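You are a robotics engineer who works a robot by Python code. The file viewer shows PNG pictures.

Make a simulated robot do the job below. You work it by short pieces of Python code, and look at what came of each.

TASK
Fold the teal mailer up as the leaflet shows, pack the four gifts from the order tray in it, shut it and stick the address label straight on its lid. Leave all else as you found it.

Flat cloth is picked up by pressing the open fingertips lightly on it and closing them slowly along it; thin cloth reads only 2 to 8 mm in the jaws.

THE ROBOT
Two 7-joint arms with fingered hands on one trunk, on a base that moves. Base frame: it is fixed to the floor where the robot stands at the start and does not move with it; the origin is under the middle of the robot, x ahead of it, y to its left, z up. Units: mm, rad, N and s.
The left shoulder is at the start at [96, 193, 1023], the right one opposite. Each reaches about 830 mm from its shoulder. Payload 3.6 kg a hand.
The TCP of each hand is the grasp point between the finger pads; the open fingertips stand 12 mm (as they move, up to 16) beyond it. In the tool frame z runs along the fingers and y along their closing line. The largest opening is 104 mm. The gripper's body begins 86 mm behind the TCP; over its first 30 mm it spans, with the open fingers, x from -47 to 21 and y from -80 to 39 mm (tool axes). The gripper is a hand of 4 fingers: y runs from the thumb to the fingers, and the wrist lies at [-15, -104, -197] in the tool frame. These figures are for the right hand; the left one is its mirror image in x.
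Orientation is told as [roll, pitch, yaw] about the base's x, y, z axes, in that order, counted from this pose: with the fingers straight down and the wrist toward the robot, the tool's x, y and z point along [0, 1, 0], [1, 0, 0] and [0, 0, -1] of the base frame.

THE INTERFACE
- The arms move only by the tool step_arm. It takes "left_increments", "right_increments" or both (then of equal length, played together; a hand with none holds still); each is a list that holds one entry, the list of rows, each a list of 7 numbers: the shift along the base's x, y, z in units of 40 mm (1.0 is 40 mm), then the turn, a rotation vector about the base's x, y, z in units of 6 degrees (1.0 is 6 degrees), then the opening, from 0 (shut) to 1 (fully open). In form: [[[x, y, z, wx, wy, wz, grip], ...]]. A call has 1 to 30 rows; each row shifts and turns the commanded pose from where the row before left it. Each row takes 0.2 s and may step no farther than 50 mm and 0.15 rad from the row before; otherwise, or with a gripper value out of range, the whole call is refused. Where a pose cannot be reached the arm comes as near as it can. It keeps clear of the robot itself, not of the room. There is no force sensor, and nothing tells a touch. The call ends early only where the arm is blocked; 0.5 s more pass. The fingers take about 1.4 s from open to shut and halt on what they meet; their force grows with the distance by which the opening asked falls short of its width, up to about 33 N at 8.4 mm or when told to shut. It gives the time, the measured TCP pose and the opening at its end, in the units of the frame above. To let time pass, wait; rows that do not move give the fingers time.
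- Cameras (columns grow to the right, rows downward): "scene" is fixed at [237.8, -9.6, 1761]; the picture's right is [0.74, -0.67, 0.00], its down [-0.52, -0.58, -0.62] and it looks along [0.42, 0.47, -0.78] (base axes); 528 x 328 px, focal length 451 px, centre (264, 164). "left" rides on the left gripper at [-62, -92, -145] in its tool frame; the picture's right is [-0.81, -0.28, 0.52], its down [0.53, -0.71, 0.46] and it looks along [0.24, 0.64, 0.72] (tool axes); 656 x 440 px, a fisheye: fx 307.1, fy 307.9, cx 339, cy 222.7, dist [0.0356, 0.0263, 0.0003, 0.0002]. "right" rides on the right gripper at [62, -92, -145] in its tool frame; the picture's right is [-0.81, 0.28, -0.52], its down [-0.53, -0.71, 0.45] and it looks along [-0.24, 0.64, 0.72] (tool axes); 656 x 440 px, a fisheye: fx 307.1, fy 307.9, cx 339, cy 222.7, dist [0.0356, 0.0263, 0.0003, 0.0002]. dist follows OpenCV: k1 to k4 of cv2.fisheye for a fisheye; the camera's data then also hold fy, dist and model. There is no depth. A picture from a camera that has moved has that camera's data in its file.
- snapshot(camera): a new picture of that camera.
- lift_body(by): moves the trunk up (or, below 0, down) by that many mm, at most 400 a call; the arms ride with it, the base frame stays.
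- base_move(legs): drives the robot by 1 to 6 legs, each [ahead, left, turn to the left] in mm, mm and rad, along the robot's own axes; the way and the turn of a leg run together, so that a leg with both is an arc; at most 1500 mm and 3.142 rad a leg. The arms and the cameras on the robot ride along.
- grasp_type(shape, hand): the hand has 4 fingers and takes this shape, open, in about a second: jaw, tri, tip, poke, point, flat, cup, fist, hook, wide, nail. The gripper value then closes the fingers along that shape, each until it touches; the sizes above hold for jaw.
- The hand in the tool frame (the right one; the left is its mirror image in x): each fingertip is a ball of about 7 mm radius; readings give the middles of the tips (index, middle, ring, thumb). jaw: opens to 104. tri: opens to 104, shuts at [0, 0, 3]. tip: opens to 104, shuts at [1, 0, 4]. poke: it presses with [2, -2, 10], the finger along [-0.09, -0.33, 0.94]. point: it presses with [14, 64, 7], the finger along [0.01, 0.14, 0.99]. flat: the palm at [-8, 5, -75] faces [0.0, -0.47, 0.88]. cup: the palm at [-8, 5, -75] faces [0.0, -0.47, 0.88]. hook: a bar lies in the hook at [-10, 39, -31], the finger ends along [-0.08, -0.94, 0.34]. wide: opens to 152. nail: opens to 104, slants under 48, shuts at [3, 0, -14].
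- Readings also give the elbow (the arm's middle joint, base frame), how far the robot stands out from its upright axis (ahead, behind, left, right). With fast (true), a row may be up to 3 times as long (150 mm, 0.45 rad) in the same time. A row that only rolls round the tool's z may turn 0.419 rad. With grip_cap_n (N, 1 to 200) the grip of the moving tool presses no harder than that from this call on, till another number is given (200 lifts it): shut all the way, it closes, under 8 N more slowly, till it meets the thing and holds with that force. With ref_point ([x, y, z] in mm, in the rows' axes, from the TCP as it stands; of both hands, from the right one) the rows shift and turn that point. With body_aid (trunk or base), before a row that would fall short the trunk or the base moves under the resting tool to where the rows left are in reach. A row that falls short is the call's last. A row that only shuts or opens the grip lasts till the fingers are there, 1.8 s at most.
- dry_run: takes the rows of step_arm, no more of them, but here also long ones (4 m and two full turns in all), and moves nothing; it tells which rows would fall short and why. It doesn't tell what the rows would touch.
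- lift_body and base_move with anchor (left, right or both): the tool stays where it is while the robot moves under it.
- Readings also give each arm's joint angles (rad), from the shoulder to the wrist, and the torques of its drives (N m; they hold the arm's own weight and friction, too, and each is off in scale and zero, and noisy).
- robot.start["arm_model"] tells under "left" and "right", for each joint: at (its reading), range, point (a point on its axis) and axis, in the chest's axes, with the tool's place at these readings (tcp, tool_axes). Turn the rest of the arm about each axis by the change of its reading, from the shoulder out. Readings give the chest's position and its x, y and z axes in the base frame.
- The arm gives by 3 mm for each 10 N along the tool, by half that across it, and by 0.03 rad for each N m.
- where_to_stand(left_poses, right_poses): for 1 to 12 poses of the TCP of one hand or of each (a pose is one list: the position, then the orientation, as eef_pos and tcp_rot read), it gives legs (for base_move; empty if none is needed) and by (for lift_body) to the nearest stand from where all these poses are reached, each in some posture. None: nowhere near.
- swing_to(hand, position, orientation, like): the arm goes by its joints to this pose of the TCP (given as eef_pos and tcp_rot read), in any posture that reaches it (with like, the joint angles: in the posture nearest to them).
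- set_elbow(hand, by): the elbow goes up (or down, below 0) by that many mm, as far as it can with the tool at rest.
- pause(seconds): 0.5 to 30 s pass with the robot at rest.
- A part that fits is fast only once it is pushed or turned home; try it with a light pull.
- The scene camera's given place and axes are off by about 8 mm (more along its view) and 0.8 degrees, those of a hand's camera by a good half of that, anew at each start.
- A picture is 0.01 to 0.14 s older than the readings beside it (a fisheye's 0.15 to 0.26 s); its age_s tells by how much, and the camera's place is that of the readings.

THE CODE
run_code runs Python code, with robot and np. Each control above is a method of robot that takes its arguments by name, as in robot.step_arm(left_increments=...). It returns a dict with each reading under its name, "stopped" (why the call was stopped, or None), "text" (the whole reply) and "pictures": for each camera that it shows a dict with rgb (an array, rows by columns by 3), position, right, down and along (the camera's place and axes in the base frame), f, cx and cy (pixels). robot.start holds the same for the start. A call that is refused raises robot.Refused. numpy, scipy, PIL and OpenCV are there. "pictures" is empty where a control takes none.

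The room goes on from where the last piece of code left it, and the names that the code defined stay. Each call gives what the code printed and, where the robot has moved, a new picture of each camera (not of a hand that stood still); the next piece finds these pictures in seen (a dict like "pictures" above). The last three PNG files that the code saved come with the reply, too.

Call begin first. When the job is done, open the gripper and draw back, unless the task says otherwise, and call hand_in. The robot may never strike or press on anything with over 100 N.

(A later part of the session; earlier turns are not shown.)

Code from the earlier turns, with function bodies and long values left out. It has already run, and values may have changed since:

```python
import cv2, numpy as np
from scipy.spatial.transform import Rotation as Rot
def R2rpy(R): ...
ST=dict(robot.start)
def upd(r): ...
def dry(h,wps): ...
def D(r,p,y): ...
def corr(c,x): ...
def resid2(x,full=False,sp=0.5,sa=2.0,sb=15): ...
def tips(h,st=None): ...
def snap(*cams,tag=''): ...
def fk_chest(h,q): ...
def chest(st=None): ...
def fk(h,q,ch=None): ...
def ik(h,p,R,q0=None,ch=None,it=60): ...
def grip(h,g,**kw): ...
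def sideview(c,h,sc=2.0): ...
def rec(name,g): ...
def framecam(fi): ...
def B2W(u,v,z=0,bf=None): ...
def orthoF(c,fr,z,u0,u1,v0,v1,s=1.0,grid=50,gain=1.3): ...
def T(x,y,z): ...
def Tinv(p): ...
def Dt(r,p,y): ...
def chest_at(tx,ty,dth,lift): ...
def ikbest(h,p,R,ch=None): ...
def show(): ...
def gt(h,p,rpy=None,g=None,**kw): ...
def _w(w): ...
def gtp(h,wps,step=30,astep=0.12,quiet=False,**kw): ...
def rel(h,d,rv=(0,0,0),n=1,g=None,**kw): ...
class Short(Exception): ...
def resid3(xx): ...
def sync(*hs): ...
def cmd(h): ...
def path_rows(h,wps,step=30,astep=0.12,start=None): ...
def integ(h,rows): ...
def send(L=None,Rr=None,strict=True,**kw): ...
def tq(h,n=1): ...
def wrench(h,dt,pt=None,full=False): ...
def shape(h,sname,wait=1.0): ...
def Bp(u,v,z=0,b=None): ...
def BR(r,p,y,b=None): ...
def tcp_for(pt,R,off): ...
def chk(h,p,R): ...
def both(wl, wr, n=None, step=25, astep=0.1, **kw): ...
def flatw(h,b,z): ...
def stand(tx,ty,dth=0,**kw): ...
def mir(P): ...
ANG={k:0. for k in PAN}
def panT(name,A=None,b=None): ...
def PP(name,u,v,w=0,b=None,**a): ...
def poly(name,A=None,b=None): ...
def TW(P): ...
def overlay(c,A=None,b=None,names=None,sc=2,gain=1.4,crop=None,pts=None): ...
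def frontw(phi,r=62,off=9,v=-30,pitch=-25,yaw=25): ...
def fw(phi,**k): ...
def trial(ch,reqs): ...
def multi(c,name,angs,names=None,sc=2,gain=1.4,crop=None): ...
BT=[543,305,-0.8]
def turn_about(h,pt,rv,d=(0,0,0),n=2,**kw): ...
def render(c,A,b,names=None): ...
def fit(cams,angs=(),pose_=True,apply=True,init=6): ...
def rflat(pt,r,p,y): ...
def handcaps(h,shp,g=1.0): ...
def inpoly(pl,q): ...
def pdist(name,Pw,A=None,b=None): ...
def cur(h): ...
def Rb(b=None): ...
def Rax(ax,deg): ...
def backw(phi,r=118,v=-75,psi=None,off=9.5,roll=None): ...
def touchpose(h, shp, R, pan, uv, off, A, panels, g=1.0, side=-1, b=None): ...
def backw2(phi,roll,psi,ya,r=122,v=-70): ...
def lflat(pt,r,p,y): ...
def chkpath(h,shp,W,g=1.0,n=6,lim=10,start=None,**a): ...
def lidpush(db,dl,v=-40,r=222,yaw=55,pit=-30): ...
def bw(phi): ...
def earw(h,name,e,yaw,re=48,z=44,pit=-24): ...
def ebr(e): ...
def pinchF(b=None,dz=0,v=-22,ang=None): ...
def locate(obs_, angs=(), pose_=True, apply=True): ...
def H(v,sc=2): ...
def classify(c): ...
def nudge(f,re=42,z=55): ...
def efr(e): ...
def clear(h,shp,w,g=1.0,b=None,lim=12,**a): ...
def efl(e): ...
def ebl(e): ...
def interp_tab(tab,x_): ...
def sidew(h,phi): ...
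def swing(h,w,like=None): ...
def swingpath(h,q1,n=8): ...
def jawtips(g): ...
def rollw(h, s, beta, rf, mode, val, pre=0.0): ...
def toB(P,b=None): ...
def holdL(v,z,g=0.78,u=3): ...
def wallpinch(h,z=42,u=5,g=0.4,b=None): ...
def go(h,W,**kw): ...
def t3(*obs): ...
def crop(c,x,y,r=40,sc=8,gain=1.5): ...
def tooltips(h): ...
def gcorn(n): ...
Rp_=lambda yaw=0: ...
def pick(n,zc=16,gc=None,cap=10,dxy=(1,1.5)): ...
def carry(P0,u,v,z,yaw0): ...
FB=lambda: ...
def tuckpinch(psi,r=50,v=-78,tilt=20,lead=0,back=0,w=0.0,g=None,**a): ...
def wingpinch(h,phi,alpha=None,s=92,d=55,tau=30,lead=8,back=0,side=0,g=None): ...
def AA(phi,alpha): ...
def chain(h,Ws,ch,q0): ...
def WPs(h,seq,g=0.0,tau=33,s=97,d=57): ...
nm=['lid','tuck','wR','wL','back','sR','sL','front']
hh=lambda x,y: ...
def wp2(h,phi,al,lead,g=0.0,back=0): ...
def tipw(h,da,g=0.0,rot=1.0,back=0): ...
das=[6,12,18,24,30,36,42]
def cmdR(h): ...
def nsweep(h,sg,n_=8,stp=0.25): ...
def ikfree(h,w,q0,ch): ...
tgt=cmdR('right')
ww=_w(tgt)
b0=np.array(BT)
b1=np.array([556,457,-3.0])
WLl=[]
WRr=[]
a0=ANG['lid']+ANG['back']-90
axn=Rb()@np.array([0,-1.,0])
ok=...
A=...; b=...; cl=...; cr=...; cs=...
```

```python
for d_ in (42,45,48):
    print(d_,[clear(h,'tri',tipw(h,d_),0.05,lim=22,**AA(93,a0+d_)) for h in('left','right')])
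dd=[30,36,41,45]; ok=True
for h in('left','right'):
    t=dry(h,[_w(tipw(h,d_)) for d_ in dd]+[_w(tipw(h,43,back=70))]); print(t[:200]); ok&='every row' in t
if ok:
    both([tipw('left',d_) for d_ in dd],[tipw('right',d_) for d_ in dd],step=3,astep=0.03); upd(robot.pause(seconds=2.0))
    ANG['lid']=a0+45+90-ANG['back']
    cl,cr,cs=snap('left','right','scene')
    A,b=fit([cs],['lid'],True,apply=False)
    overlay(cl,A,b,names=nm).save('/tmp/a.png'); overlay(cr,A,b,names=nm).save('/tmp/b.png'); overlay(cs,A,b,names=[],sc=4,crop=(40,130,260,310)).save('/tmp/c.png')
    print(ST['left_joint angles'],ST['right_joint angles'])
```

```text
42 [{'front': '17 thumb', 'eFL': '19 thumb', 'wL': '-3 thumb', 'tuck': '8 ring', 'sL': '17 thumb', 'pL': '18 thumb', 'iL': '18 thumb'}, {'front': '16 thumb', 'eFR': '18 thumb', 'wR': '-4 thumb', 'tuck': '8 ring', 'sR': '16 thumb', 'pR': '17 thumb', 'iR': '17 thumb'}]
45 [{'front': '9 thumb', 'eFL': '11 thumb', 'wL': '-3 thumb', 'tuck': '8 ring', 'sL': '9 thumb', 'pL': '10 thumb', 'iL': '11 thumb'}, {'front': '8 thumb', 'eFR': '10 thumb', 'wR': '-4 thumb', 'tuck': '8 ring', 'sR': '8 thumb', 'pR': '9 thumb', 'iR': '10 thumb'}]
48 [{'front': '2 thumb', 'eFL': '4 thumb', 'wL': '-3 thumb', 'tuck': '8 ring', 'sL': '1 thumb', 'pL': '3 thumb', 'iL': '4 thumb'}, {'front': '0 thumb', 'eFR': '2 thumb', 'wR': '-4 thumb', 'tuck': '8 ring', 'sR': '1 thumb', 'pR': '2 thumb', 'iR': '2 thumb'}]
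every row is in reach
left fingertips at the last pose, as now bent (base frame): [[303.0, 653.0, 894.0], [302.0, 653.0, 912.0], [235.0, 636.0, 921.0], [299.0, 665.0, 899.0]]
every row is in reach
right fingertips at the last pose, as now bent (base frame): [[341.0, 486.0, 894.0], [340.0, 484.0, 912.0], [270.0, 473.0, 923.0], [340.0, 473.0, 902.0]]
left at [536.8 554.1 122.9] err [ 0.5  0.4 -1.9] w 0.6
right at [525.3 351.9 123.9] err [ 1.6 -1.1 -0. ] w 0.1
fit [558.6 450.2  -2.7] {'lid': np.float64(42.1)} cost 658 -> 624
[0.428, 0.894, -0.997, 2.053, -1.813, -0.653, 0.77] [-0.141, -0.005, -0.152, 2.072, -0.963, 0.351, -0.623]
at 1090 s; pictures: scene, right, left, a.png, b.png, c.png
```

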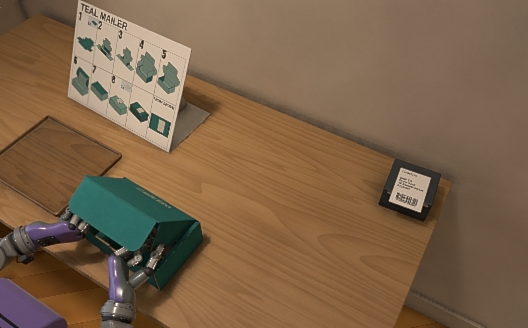

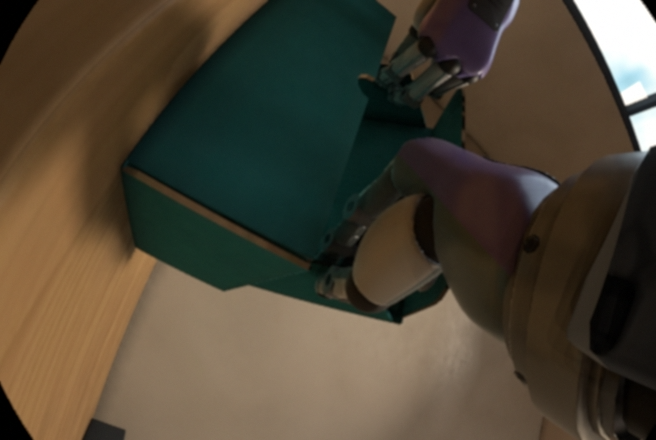

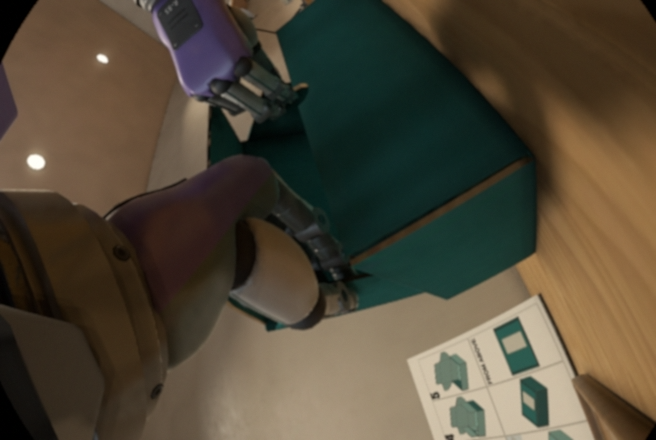

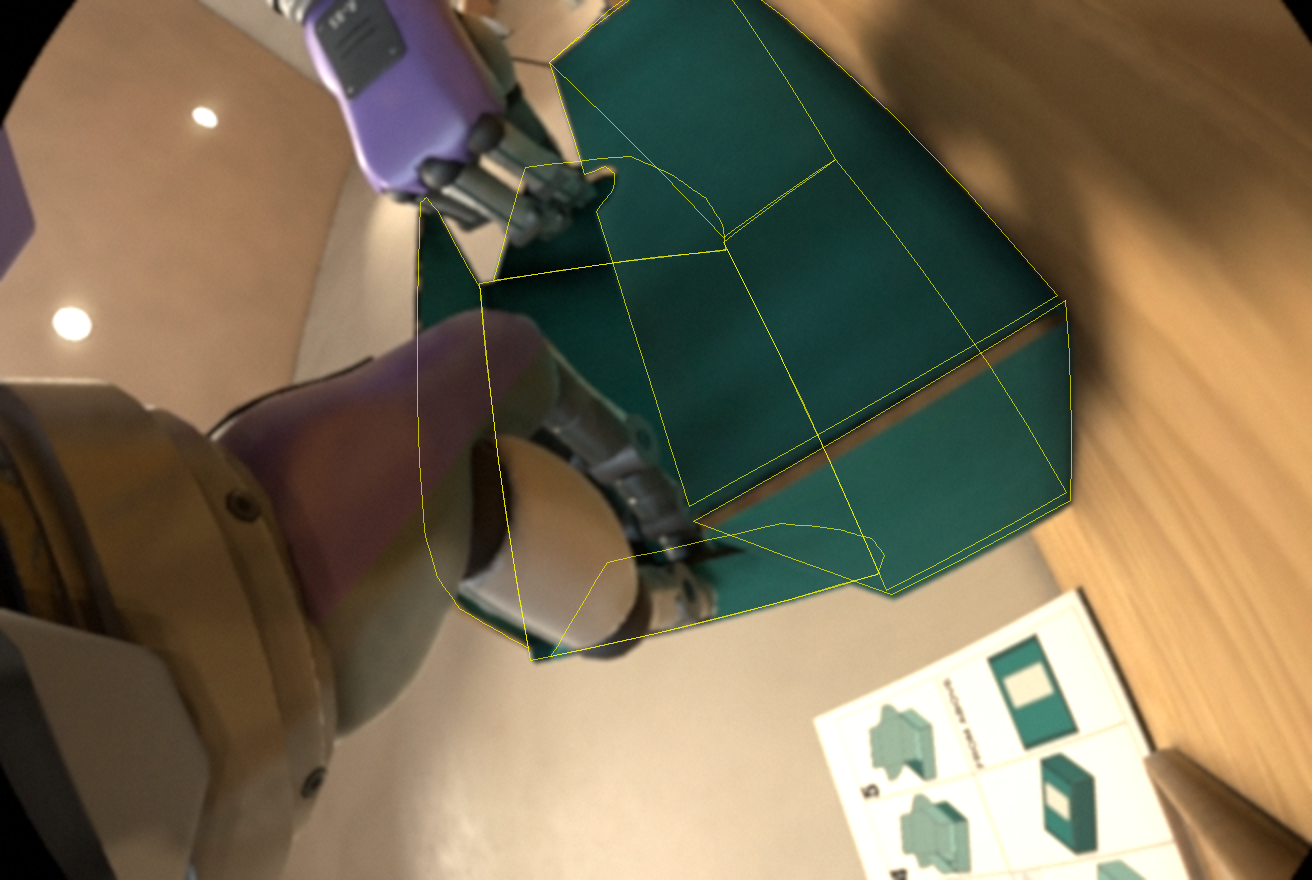

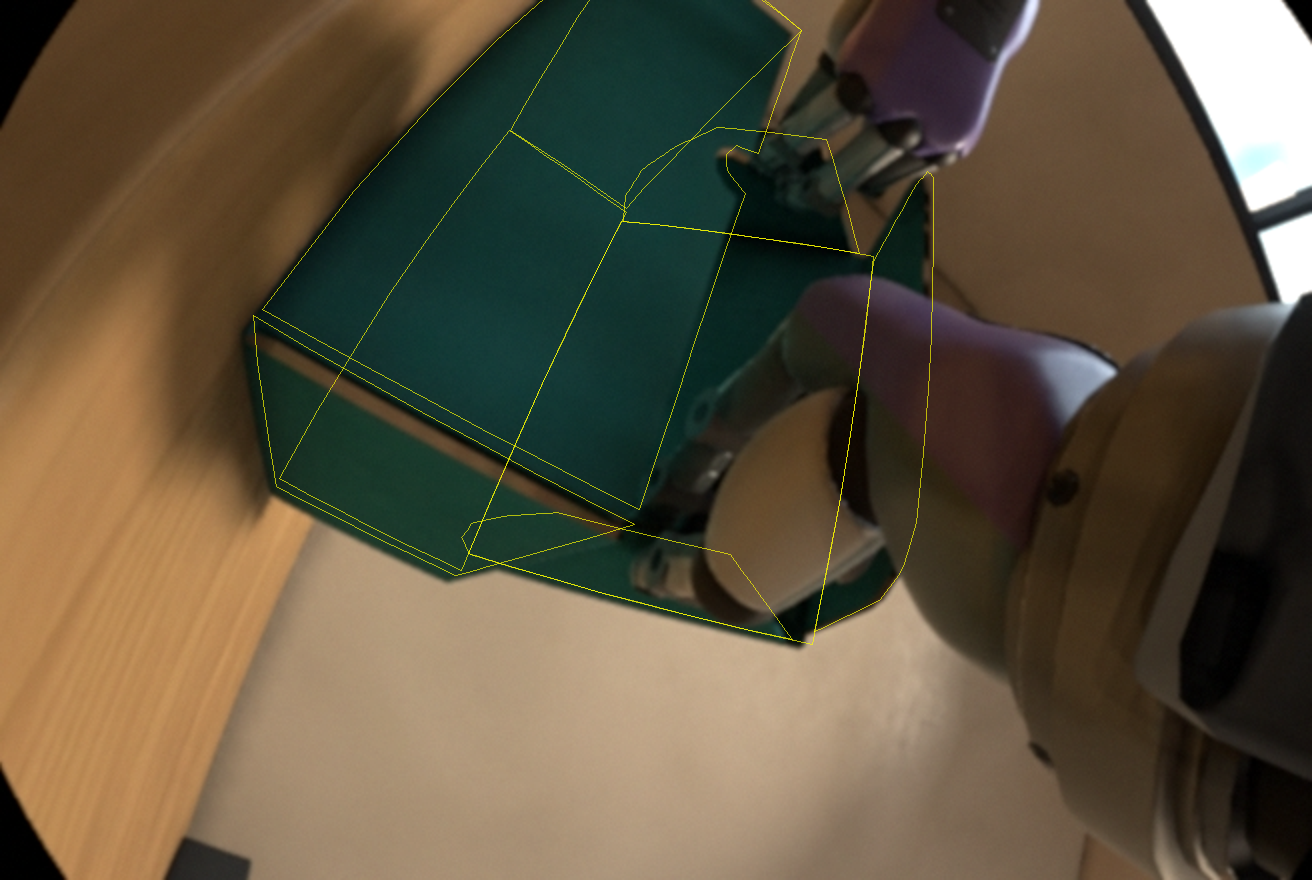

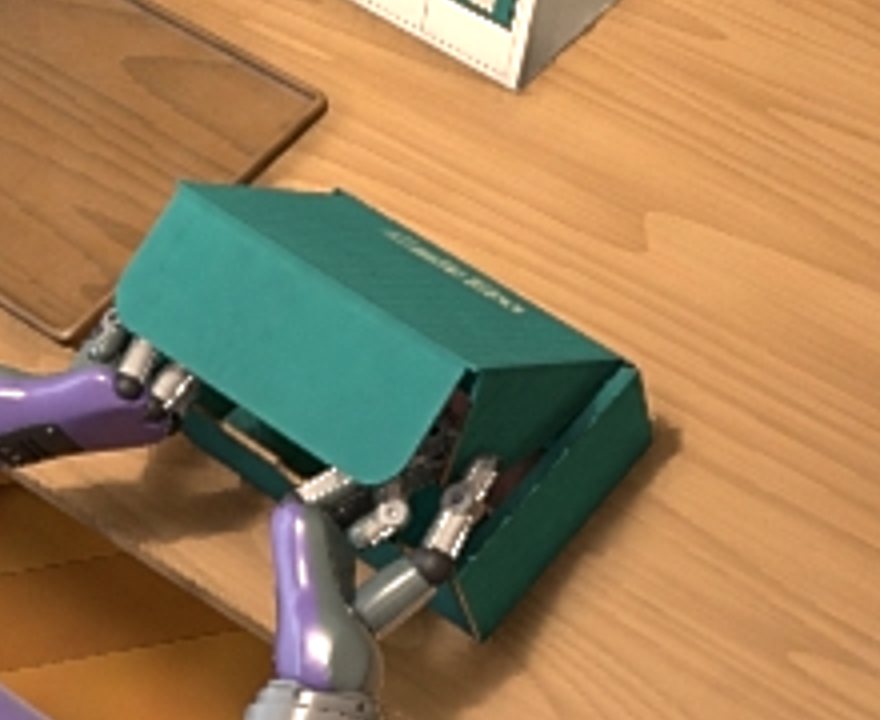

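```python
BT[:]=b; ANG['lid']=A['lid']; ANG.update(wL=90,wR=90)
def al_now(): return ANG['lid']+ANG['back']-90
def vpinch(h,al,psi,sf=118,r=48,v=0,gapf=0,gapt=0):
    A=dict(ANG); A['lid']=al+90-A['back']; A['tuck']=psi; b0=[0,0,0]
    Rl,tl=panT('lid',A,b0); Rt,tt=panT('tuck',A,b0)
    f=Rl@np.array([161+sf,v,-9.0-gapf])+tl; t=Rt@np.array([310+r,v,-9.0-gapt])+tt
    d=f-t; dist=np.hypot(d[0],d[2]); gs=np.linspace(0,1,201); g=float(np.interp(dist,[np.hypot(np.subtract(*jawtips(k)),2) for k in gs],gs))
    pit=-np.degrees(np.arctan2(d[2],d[0]))-np.degrees(np.arctan2(2,dist))
    R=D(0,pit,0); p=f-R@np.array([0,jawtips(g)[0],4])
    return (Bp(*p),Rb()@R,g)
al=al_now(); print(al)
for (a_,ps,kw) in [(al,76,dict(gapf=20,gapt=20)),(al,76,dict(gapf=1,gapt=10)),(46,76,dict(gapt=2)),(52,76,{}),(52,90,{}),(54,105,{}),(60,105,{}),(65,104,{}),(68,95,dict(gapt=12,r=35)),(80,90,dict(gapt=25,r=5))]:
    w=vpinch('right',a_,ps,v=5,**kw)
    print(round(a_),ps,toB(w[0]).round(),np.degrees(R2rpy(w[1])).round(),round(w[2],2),clear('right','jaw',w,w[2],lim=8,lid=a_+90-ANG['back'],tuck=ps),'tip',toB(PP('tuck',387,0,-1.5,lid=a_+90-ANG['back'],tuck=ps)).round())
print('front top inner',toB(PP('front',-75.5-84,60,1.5)))
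p,R=cmdR('right'); out=p-R[:,2]*75
Wr=[(out,R,0.3),(out+np.array([-20,-60,30]),Rot.from_rotvec(-axn*np.radians(30)).as_matrix()@R,0.3),(Bp(-90,-150,240),BR(0,-25,35),0.7),(Bp(-45,-40,260),BR(0,-5,5),0.9),vpinch('right',al,76,v=5,gapf=20,gapt=20)]
chkpath('right','jaw',Wr,0.3,lim=12,start=(p-R[:,2]*30,R))
print(dry('right',[_w(w) for w in Wr+[vpinch('right',52,76),vpinch('right',54,105),vpinch('right',65,104)]])[:400])
```

```text
40.125
40 76 [-24.   5. 203.] [-0.  5. -3.] 0.82 {} tip [-87.   0. 168.]
40 76 [-29.   5. 193.] [-0.  8. -3.] 0.64 {'lid': '1 middle'} tip [-87.   0. 168.]
46 76 [-38.   5. 177.] [ 0. -2. -3.] 0.59 {'lid': '0 index', 'tuck': '2 thumb'} tip [-95.  -0. 150.]
52 76 [-47.   5. 164.] [  0. -10.  -3.] 0.59 {'lid': '0 index', 'tuck': '0 thumb'} tip [-101.    0.  132.]
52 90 [-44.   5. 159.] [  0. -19.  -3.] 0.54 {'lid': '0 index', 'tuck': '0 thumb'} tip [-88.   0. 118.]
54 105 [-42.   5. 150.] [  0. -30.  -3.] 0.49 {'lid': '0 index', 'tuck': '0 thumb'} tip [-71.  -0. 103.]
60 105 [-48.   5. 137.] [ -0. -36.  -3.] 0.49 {'lid': '0 index', 'tuck': '0 thumb'} tip [-72.  -0.  87.]
65 104 [-52.   5. 126.] [  0. -41.  -3.] 0.49 {'lid': '0 index', 'tuck': '0 thumb'} tip [-73.   0.  74.]
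68 95 [-60.   5. 130.] [ -0. -23.  -3.] 0.52 {'lid': '0 middle'} tip [-84.   0.  69.]
80 90 [-70.   5. 118.] [ 0. -4. -3.] 0.51 {'lid': '0 middle'} tip [-83.  -0.  37.]
front top inner [-77.7  60.   85. ]
  seg 0 {'wR': '12 thumb', 'tuck': '6 ring'}
  seg 1 {'tuck': '11 ring'}
right hand would fall short: row 2, 3, 4, 5, 6, 7 (row 2: joint 4 at its end (1 is at the shoulder); short by 21.0 mm and 0.157 rad; another posture of the arm reaches the last pose; with body_aid the robot looks for a place from which the rows are in reach)
right fingertips at the last pose, as now bent (base frame): [[364.0, 584.0, 906.0], [368.0, 568.0, 906.0], [323.0, 540.0, 953.0], [357.0, 57
at 1090 s; pictures: scene
```

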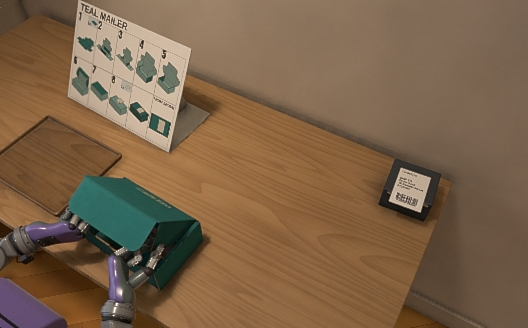

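```python
Rz=lambda a:Rot.from_euler('z',a,degrees=True).as_matrix()
Ru=lambda a:Rot.from_rotvec(-axn*np.radians(a)).as_matrix()
Wr=[(out,R,0.3),(out+np.array([0,-110,10]),Rz(10)@R,0.3),(Bp(-20,-240,170),Rz(25)@Ru(35)@R,0.4),(Bp(0,-230,220),BR(0,-10,50),0.7),(Bp(-10,-120,250),BR(0,0,20),0.85),(Bp(-20,0,245),BR(0,5,0),0.85),vpinch('right',al,76,v=5,gapf=20,gapt=20)]
chkpath('right','jaw',Wr,0.3,lim=12,start=(p-R[:,2]*30,R))
print(dry('right',[_w(w) for w in Wr+[vpinch('right',52,76),vpinch('right',54,105),vpinch('right',65,104)]])[:400])
q=np.array(ST['right_joint angles'])
for w in Wr: 
    q=ikfree('right',w,q,None); print(q.round(2).tolist())
```

```text
seg 0 {'wR': '12 thumb', 'tuck': '6 ring'}
right hand would fall short: row 6, 7, 8, 9, 10 (row 6: joint 2 at its end (1 is at the shoulder); short by 35.0 mm and 0.105 rad; another posture of the arm reaches the last pose; with body_aid the robot looks for a place from which the rows are in reach)
right fingertips at the last pose, as now bent (base frame): [[364.0, 584.0, 906.0], [368.0, 569.0, 906.0], [323.0, 540.0, 953.0], [357.0, 574.
[-0.4, -0.15, -0.13, 2.12, -0.93, 0.56, -0.8]
[-0.37, 0.21, 0.15, 2.13, -0.76, 0.7, -0.51]
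[-0.57, 1.4, 0.46, 2.26, -0.63, 0.2, 0.45]
[-1.13, 1.67, 1.44, 2.18, -1.5, 0.66, 2.95]
[-1.03, 2.16, 1.51, 2.37, -2.09, 1.27, 4.32]
[-1.04, 2.72, 1.54, 2.15, -2.03, 1.64, 4.9]
[-1.11, 2.75, 1.46, 2.15, -2.15, 1.61, 4.96]
at 1090 s; pictures: scene
```

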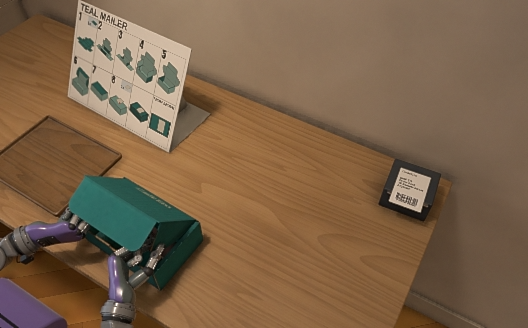

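```python
grip('right',0.28); upd(robot.pause(seconds=0.6))
go('right',Wr[:1],step=8)
go('right',Wr[1:3],step=18); upd(robot.pause(seconds=0.4))
cr,cs=snap('right','scene'); A,b=fit([cs],['lid','tuck'],True,apply=True)
overlay(cr,names=nm).save('/tmp/a.png'); overlay(cs,names=[],sc=4,crop=(40,130,260,310)).save('/tmp/c.png')
print(ST['right_joint angles'],cur('left')[0]-cmd('left')[0])
tgt=(Bp(-10,-300,260),BR(0,-10,30)); ww=_w(tgt)
for s0 in ([1.3,0.8,-1,2.1,0.8,-1.4,1],[0.8,1.0,-0.5,2.0,1.2,-1.2,0.0]):
    q,e,a=ik('right',ww[0],ww[1],np.array(s0)); print(q.round(2),e,a); swingpath('right',q,8)
```

```text
right at [450.7 371.9 118.7] err [-0.7  0.2  2. ] aerr 0.3 w 32.2
right at [529.6 210.8 169.3] err [ 2.1 -0.6 -0.7] aerr 0.3 w 41.1
Traceback (most recent call last):
  File "code194", line 3, in <module>
    go('right',Wr[1:3],step=18); upd(robot.pause(seconds=0.4))
                                     ~~~~~~~~~~~^^^^^^^^^^^^^
Refused: 0.4 is not a number from 0.5 to 30
at 1099 s; pictures: scene, right
```

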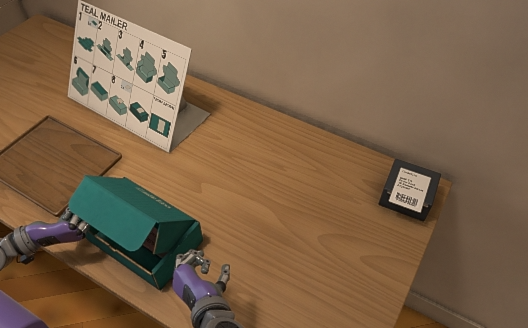

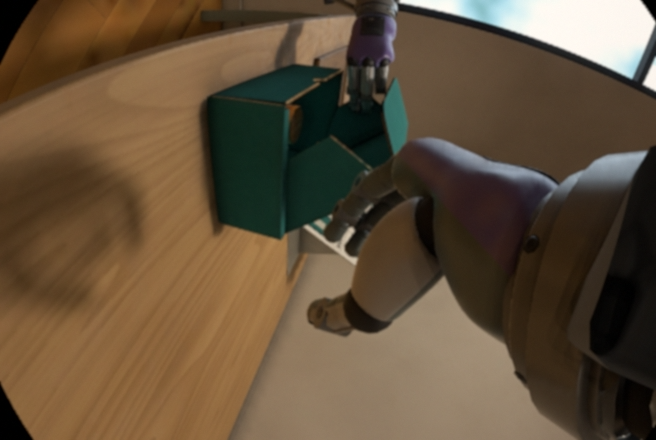

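```python
cr,cs=snap('right','scene'); A,b=fit([cs],['lid','tuck'],True,apply=True)
overlay(cr,names=nm).save('/tmp/a.png')
print(cur('left')[0]-cmd('left')[0])
p,R=cmdR('right')
go('right',[(np.array([560,60,260.]),R,0.5)],step=25); print(ST['right_joint angles'])
tgt=(np.array([600,120,260.]),D(0,-10,10)); ww=_w(tgt)
for s0 in ([1.3,0.8,-1,2.1,0.8,-1.4,1],[0.8,1.0,-0.5,2.0,1.2,-1.2,0.0]):
    q,e,a=ik('right',ww[0],ww[1],np.array(s0)); print(q.round(2),e,a); swingpath('right',q,8)
```

```text
fit [558.6 450.2  -2.7] {'lid': np.float64(42.1), 'tuck': np.float64(75.2)} cost 715 -> 712
[ 2.3 -0.9 -1.6]
right at [560.6  59.3 257.2] err [ 0.6 -0.7 -2.8] aerr 0.3 w 51.5
[-0.855, 1.333, 1.152, 1.841, -0.513, 0.831, 0.529]
[ 1.2  1.5 -0.7  2.1  1.2 -0.9  0.6] 0.01372049864988531 0.0036681431069342223
    [534. 161. 279.] [127. -57. 401.]
    [596. 174. 349.] [142. -57. 386.]
    [647. 167. 404.] [160. -57. 377.]
    [690. 150. 431.] [178. -57. 376.]
    [722. 134. 428.] [194. -57. 380.]
    [739. 124. 399.] [206. -57. 389.]
    [734. 122. 352.] [213. -57. 400.]
    [702. 126. 298.] [215. -58. 411.]
[ 0.8  1.3 -0.1  2.1  1.1 -1.1  0.5] 0.0019965191590997685 0.0005869233488795081
    [534. 161. 279.] [127. -57. 401.]
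    [599. 158. 354.] [134. -57. 386.]
    [650. 131. 411.] [144. -56. 374.]
    [689.  96. 438.] [157. -55. 364.]
    [718.  71. 432.] [172. -54. 358.]
    [734.  68. 398.] [188. -53. 355.]
    [730.  88. 349.] [205. -52. 357.]
    [702. 126. 298.] [221. -50. 362.]
at 1101 s; pictures: scene, right, a.png
```

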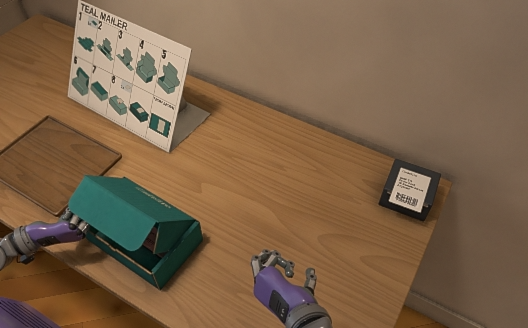

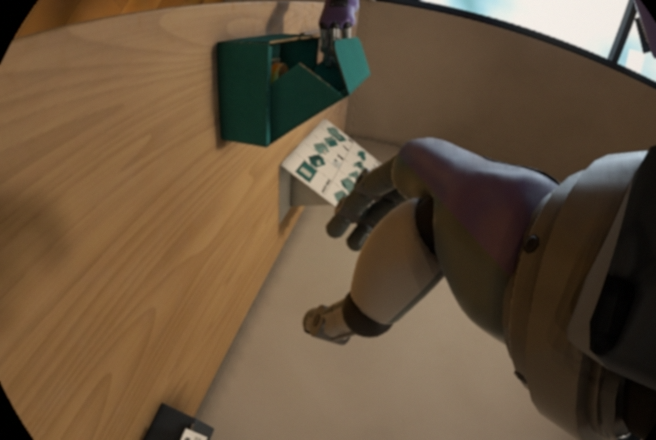

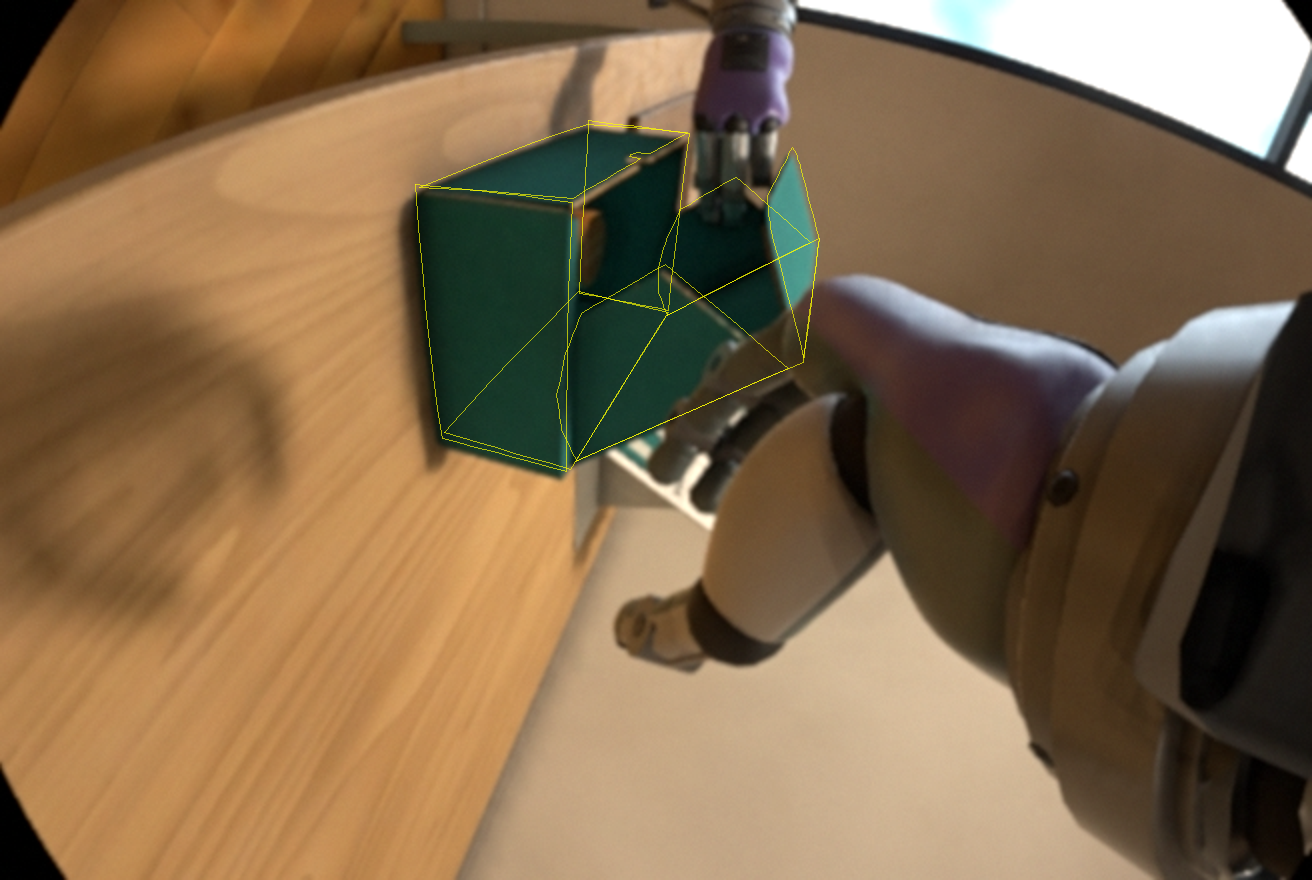

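```python
q,e,a=ik('right',ww[0],ww[1],np.array([1.3,0.8,-1,2.1,0.8,-1.4,1]))
swing('right',tgt,like=q)
shape('right','jaw')
al=al_now()
Wr=[(Bp(-10,-120,270),BR(0,0,10),0.85),(Bp(-20,0,250),BR(0,5,0),0.85),vpinch('right',al,76,v=0,gapf=20,gapt=20)]
chkpath('right','jaw',Wr,1.0,lim=15)
t=dry('right',[_w(w) for w in Wr+[vpinch('right',52,76),vpinch('right',54,105),vpinch('right',65,104),vpinch('right',80,90,gapt=25,r=5),vpinch('right',90,90,gapt=25,r=-10)]]); print(t[:300])
if 'every row' in t:
    gtp('right',Wr,step=20); upd(robot.pause(seconds=0.5))
    cr=snap('right'); overlay(cr,names=nm).save('/tmp/a.png'); print(ST['right_joint angles'])
```

```text
swing right [599.6 118.3 260.8] err [-0.4 -1.7  0.8] [1.12, 1.48, -0.64, 2.12, 1.16, -0.92, 0.53]
every row is in reach
right fingertips at the last pose, as now bent (base frame): [[397.0, 590.0, 877.0], [401.0, 574.0, 876.0], [406.0, 557.0, 880.0], [283.0, 557.0, 877.0]]
right at [533.8 451.  201. ] err [-0.5 -0.4 -2.3] aerr 0.2 w 84.2
[1.861, 0.422, -1.515, 2.162, 0.908, -1.737, 1.709]
at 1113 s; pictures: scene, right, a.png
```

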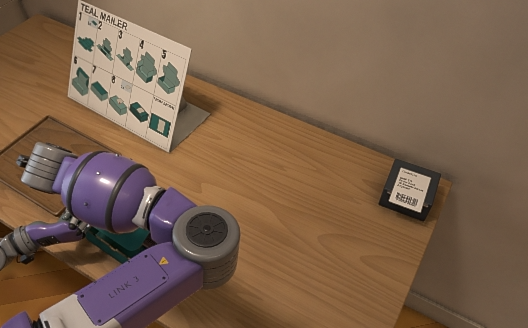

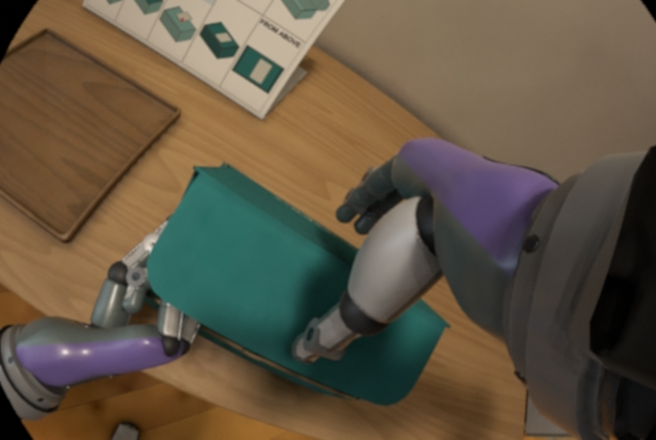

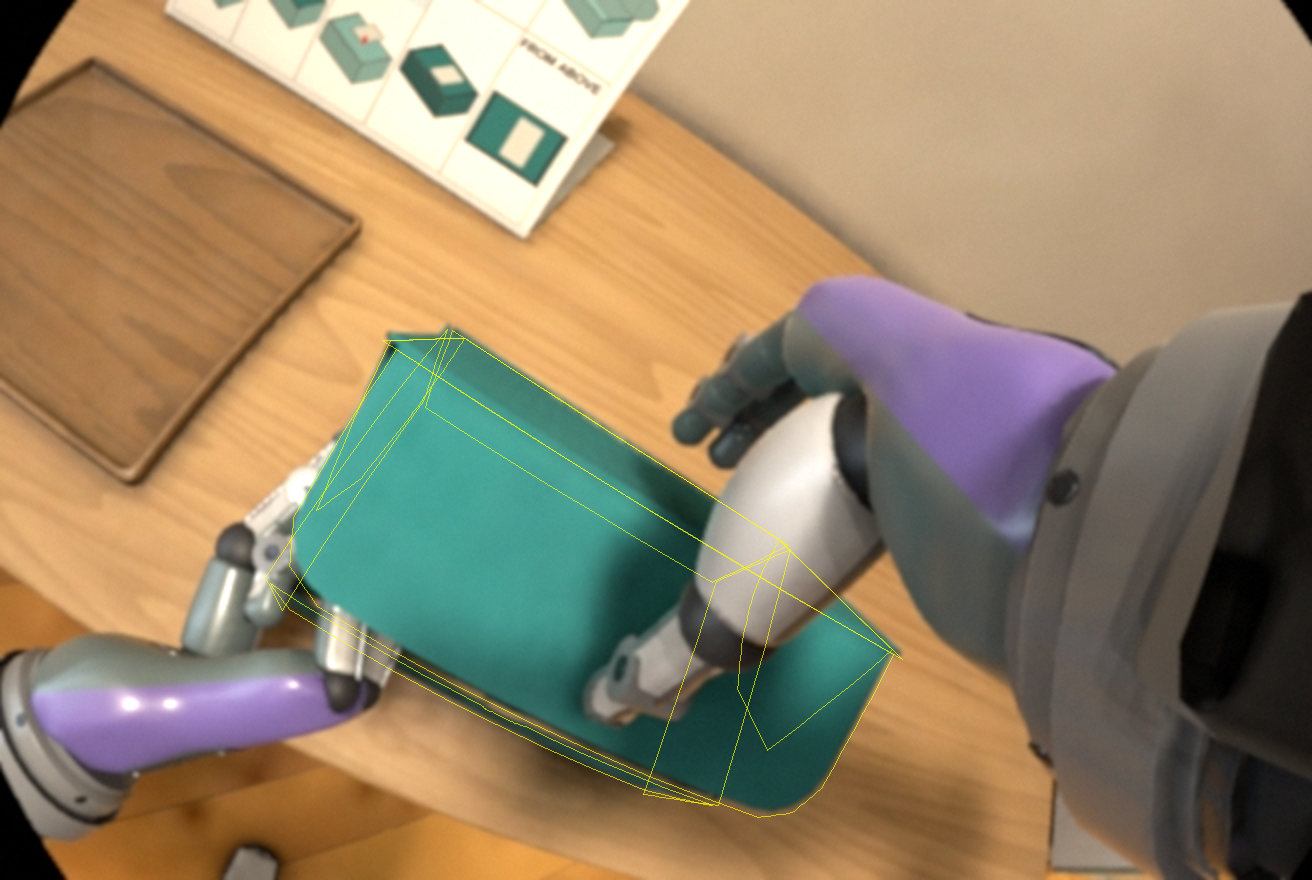

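```python
go('right',[vpinch('right',al,76,v=0,gapf=3,gapt=9)],step=4)
grip('left',0.28); upd(robot.pause(seconds=0.6))
p,R=cmdR('left'); out=p-R[:,2]*75
Wl=[(out,R,0.3),(out+np.array([0,110,10]),Rz(-10)@R,0.3),(Bp(-20,250,170),Rz(-25)@Ru(35)@R,0.4)]
chkpath('left','tri',Wl,0.3,lim=12,start=(p-R[:,2]*30,R))
go('left',Wl[:1],step=8); go('left',Wl[1:],step=18); upd(robot.pause(seconds=0.5))
cl,cr=snap('left','right')
multi(cl,'lid',[ANG['lid']-5,ANG['lid'],ANG['lid']+5],names=['lid','wL','tuck'],sc=3,gain=1.6,crop=(250,20,550,320)).save('/tmp/a.png'); overlay(cr,names=nm).save('/tmp/b.png')
print(ST['left_joint angles'],cur('right')[0]-cmd('right')[0])
def stopw(u=96,z=45,v=0): return (Bp(u,v,z),BR(0,0,-87),0.7)
Ws=[(Bp(30,290,200),BR(0,-20,-60),0.7),(Bp(130,200,150),BR(0,0,-87),0.7),stopw(130,90,60),stopw(120,45),stopw(96)]
print(dry('left',[_w(w) for w in Ws])[:300])
```

```text
right at [530.2 450.7 191.9] err [ 0.  -0.8 -1. ] aerr 0.2 w 69.0
  seg 0 {'wL': '11 thumb', 'tuck': '10 ring'}
left at [462.6 544.9 115.4] err [ 0.6 -1.5 -1.8] aerr 0.5 w 32.1
left at [551.4 699.4 168.3] err [ 1.1 -1.5 -1.7] aerr 0.3 w 41.5
[-0.091, 1.73, -0.133, 2.032, -2.88, -0.48, 2.791] [ 0.5 -1.  -0.8]
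left hand would fall short: row 1, 2, 3, 4, 5 (row 1: joint 2, 7 at its end (1 is at the shoulder); short by 30.0 mm and 0.506 rad; another posture of the arm reaches the last pose; with body_aid the robot looks for a place from which the rows are in reach)
left fingertips at the last pose, as now b
at 1122 s; pictures: scene, right, left, a.png, b.png
```

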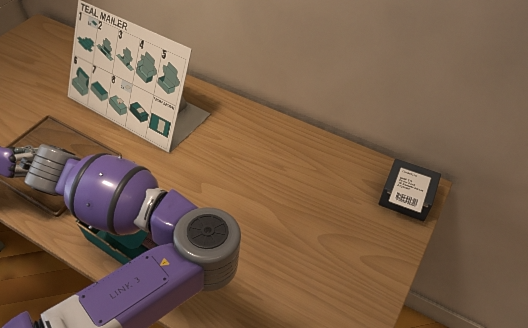

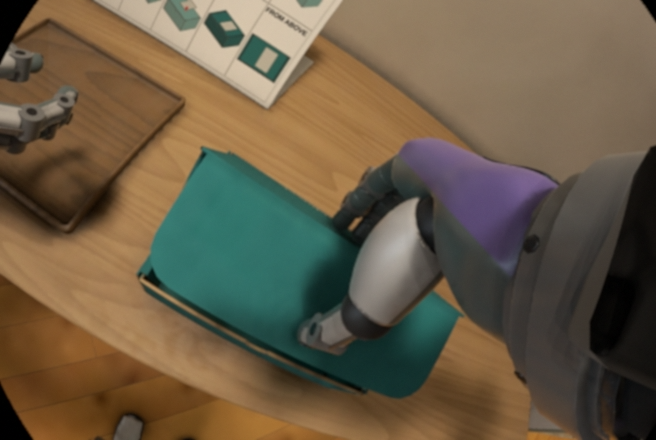

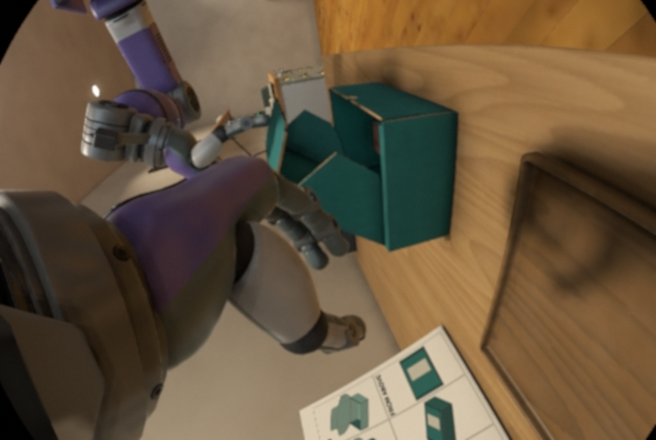

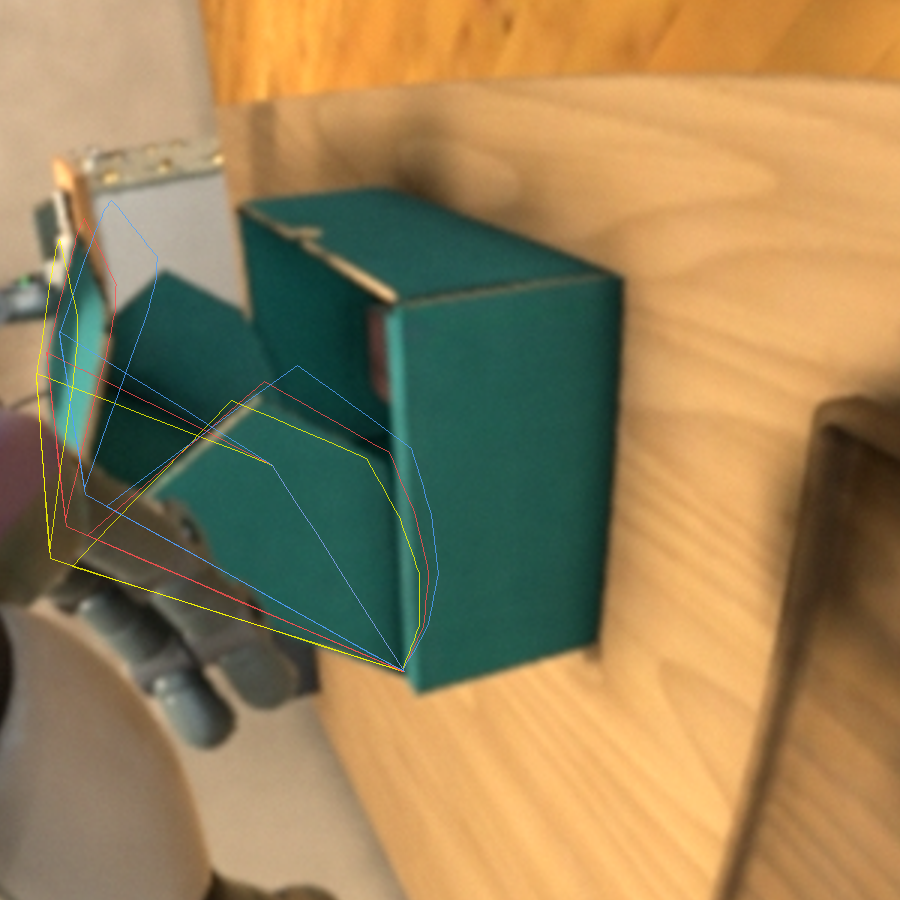

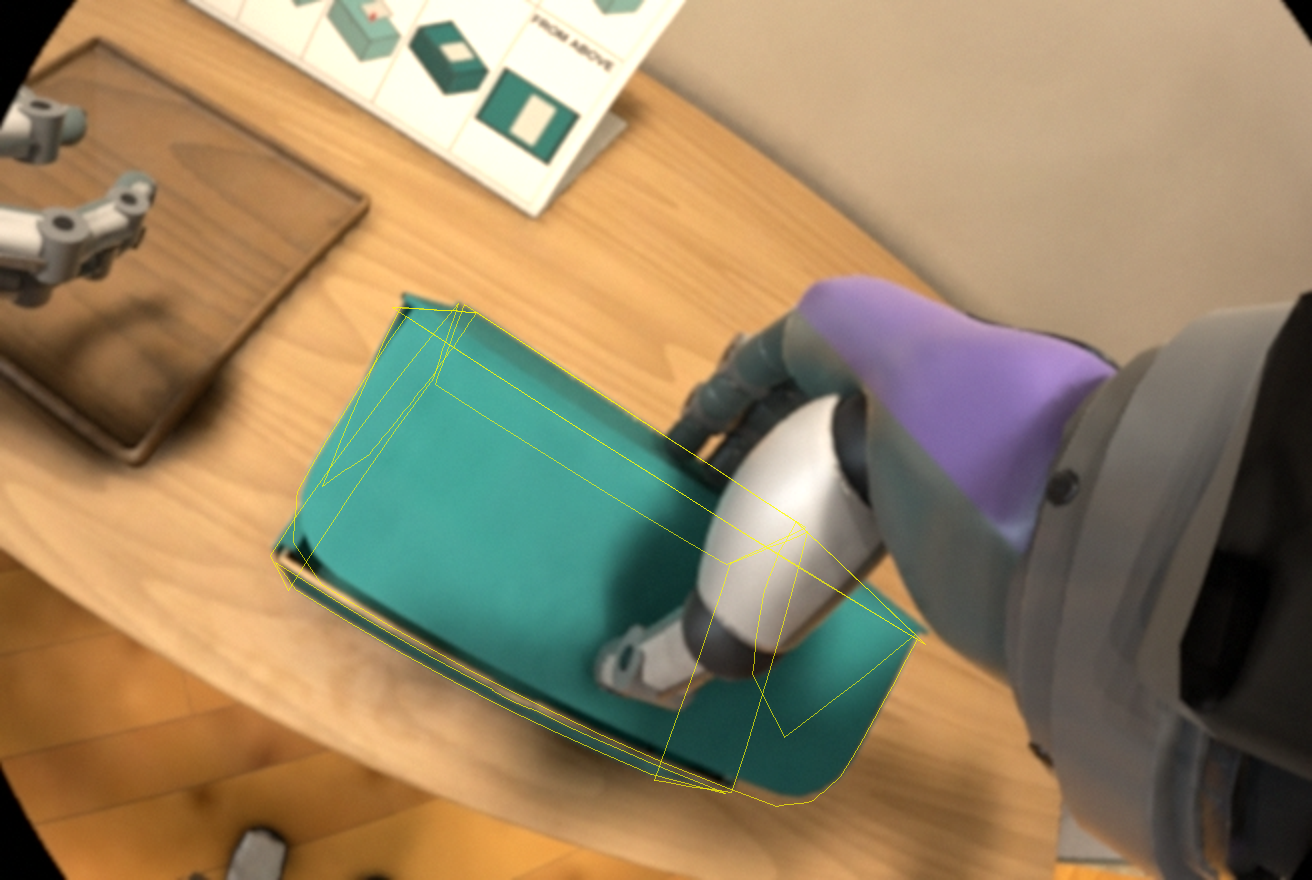

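```python
ANG['lid']-=1.5
p,R=cmdR('left')
for tp_ in ([540,850,280.],[520,830,260.]):
    t=dry('left',[_w((np.array(tp_),R,0.5))]); print(t[:150])
    if 'every row' in t: gtp('left',[(np.array(tp_),R,0.5)],step=25); break
print(ST['left_joint angles'])
tgt=(np.array([580,800,260.]),D(0,-15,-45)); ww=_w(tgt)
for s0 in ([1.3,0.8,-1,2.1,0.8,-1.4,1],[1.4,1.0,-0.8,1.9,1.8,-1.0,-0.5]):
    q,e,a=ik('left',ww[0],ww[1],np.array(s0)); print(q.round(2),e,a); swingpath('left',q,10)
```

```text
every row is in reach
left fingertips at the last pose, as now bent (base frame): [[283.0, 938.0, 1048.0], [291.0, 939.0, 1062.0], [249.0, 975.0, 1105
left at [541.1 849.1 278.3] err [ 1.1 -0.9 -1.7] aerr 0.3 w 50.6
[0.084, 2.269, -0.688, 1.698, -2.393, -1.255, 2.604]
[ 1.2  1.6 -0.8  1.8  2.2 -0.8 -0.8] 0.004202307976617034 0.0018892690243094037
    [498. 753. 298.] [254. 889. 597.]
    [601. 803. 386.] [228. 903. 587.]
    [656. 911. 462.] [206. 915. 572.]
    [ 660. 1042.  488.] [189. 925. 554.]
    [ 633. 1148.  443.] [176. 934. 533.]
    [ 605. 1186.  344.] [169. 941. 511.]
    [ 601. 1135.  240.] [168. 946. 489.]
    [ 620. 1015.  184.] [172. 950. 467.]
    [646. 867. 208.] [182. 951. 448.]
    [657. 739. 306.] [196. 951. 432.]
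[ 1.1  1.6 -0.7  1.8  2.2 -0.8 -0.8] 0.005936357474909515 0.001789939028667466
    [498. 753. 298.] [254. 889. 597.]
    [602. 799. 384.] [231. 903. 586.]
    [661. 903. 459.] [212. 914. 572.]
    [ 670. 1031.  485.] [196. 925. 554.]
    [ 645. 1137.  441.] [184. 933. 535.]
    [ 618. 1175.  345.] [177. 940. 514.]
    [ 611. 1127.  242.] [175. 946. 492.]
    [ 626. 1009.  186.] [177. 949. 471.]
    [647. 863. 209.] [185. 951. 451.]
    [657. 739. 306.] [196. 951. 434.]
at 1125 s; pictures: scene, left
```

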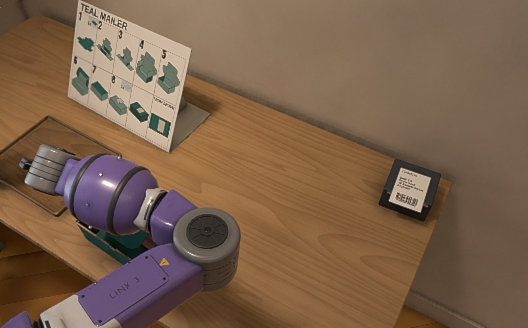

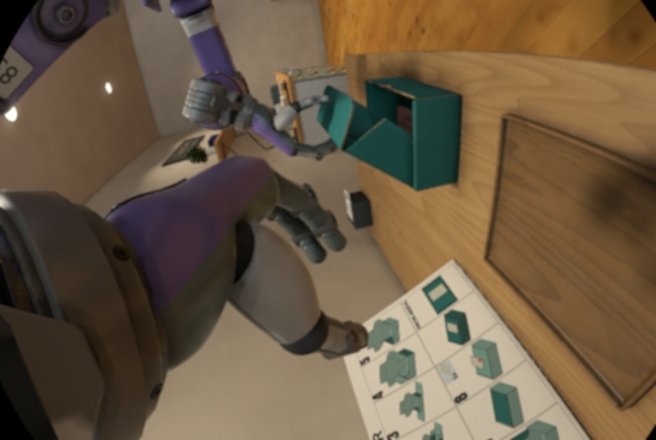

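```python
try: swing('left',tgt,like=q)
except robot.Refused as e: print('refused',e)
shape('left','jaw')
Ws=[(Bp(90,260,190),BR(0,-10,-70),0.7),(Bp(130,170,130),BR(0,0,-87),0.7),stopw(130,70,50),stopw(125,45),stopw(96)]
chkpath('left','jaw',Ws,1.0,lim=20)
print(dry('left',[_w(w) for w in Ws])[:300])
```

```text
swing left [578.6 798.8 261.8] err [-1.4 -1.2  1.8] [0.91, 1.6, -0.51, 1.79, 2.21, -0.82, -0.83]
  seg 4 {'back': '-5 thumb', 'lid': '-5 thumb', 'wL': '13 cam', 'tuck': '20 cam'}
every row is in reach
left fingertips at the last pose, as now bent (base frame): [[516.0, 554.0, 822.0], [533.0, 556.0, 821.0], [548.0, 561.0, 825.0], [489.0, 666.0, 823.0]]
at 1133 s; pictures: scene, left
```

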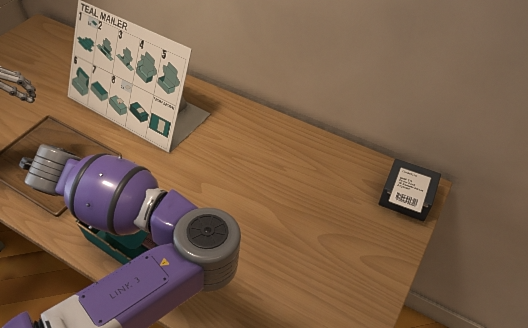

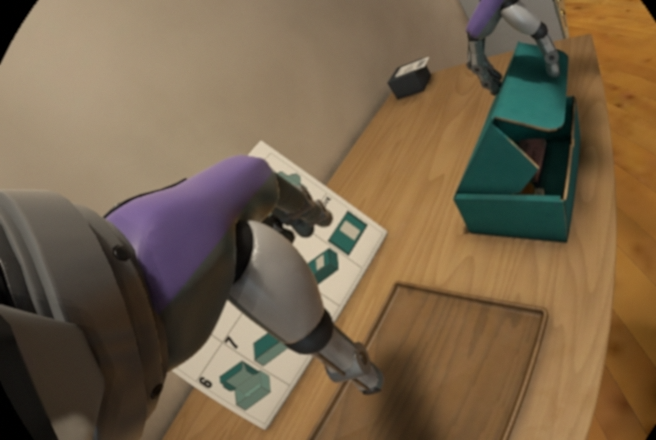

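```python
def stopw(u=96,z=42,v=5,lean=16,yaw=-86): return (Bp(u,v,z),Ru(lean)@BR(0,0,yaw),0.7)
for yaw in (-94,-90,-86,-82):
    w=stopw(92,yaw=yaw); P,r,N=handcaps('left','jaw',0.7); Pw=w[0]+P@w[1].T; d=pdist('back',Pw,ANG,None)-r
    print(yaw,{str(n):round(float(d[N==n].min()),1) for n in ('index','thumb','middle')})
Ws=[(Bp(90,260,190),BR(0,-10,-70),0.7),(Bp(130,170,130),BR(0,0,-87),0.7),stopw(130,70,50),stopw(115)]
chkpath('left','jaw',Ws+[stopw(93)],1.0,lim=20)
t=dry('left',[_w(w) for w in Ws+[stopw(93)]]); print(t[:300])
if 'every row' in t:
    gtp('left',Ws,step=20); upd(robot.pause(seconds=0.5))
    cl,cs=snap('left','scene'); overlay(cl,names=nm).save('/tmp/a.png'); print(ST['left_joint angles'])
```

```text
-94 {'index': -3.6, 'thumb': 8.6, 'middle': 12.9}
-90 {'index': -0.6, 'thumb': 5.6, 'middle': 15.8}
-86 {'index': 2.3, 'thumb': 2.4, 'middle': 18.8}
-82 {'index': 5.3, 'thumb': -0.8, 'middle': 21.6}
  seg 2 {'leaflet': '7 wrist'}
  seg 3 {'leaflet': '10 wrist'}
  seg 4 {'back': '3 index', 'lid': '4 thumb'}
left hand would fall short: row 3, 4 (row 3: the arm is stretched; short by 17.0 mm and 0.035 rad; another posture of the arm reaches the last pose; with body_aid the robot looks for a place from which the rows are in reach)
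left fingertips at the last pose, as now bent (base frame): [[512.0, 558.0,
at 1133 s; pictures: scene
```

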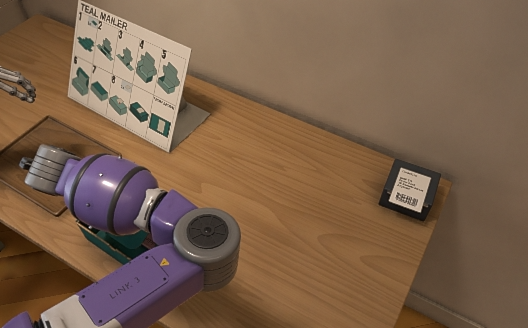

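```python
Ws=[(Bp(70,260,190),BR(0,-10,-70),0.7),stopw(108,120,170,4),stopw(108,50,60,9),stopw(102,42,8,13)]
chkpath('left','jaw',Ws+[stopw(92,42,8,13)],1.0,lim=25)
t=dry('left',[_w(w) for w in Ws+[stopw(92,42,8,13)]]); print(t[:300])
if 'every row' in t:
    gtp('left',Ws,step=18); upd(robot.pause(seconds=0.5))
    cl,cs=snap('left','scene'); overlay(cl,names=nm).save('/tmp/a.png'); print(ST['left_joint angles'])
```

```text
seg 2 {'back': '14 thumb', 'lid': '14 thumb', 'wL': '15 thumb', 'eBL': '16 thumb', 'sL': '16 thumb', 'pL': '20 thumb', 'iL': '20 thumb'}
  seg 3 {'back': '10 thumb', 'eBL': '19 thumb', 'lid': '10 thumb', 'wL': '16 thumb', 'sL': '21 thumb', 'pL': '22 thumb', 'iL': '22 thumb'}
  seg 4 {'back': '0 thumb', 'lid': '0 thumb'}
every row is in reach
left fingertips at the last pose, as now bent (base frame): [[510.0, 560.0, 819.0], [526.0, 563.0, 815.0], [542.0, 568.0, 815.0], [482.0, 673.0, 821.0]]
left at [660.  453.1  42.4] err [-0.8 -0.4  0.4] aerr 0.4 w 70.3
[1.478, 0.119, -0.967, 0.651, 1.518, -1.381, -1.166]
at 1139 s; pictures: scene, left, a.png
```

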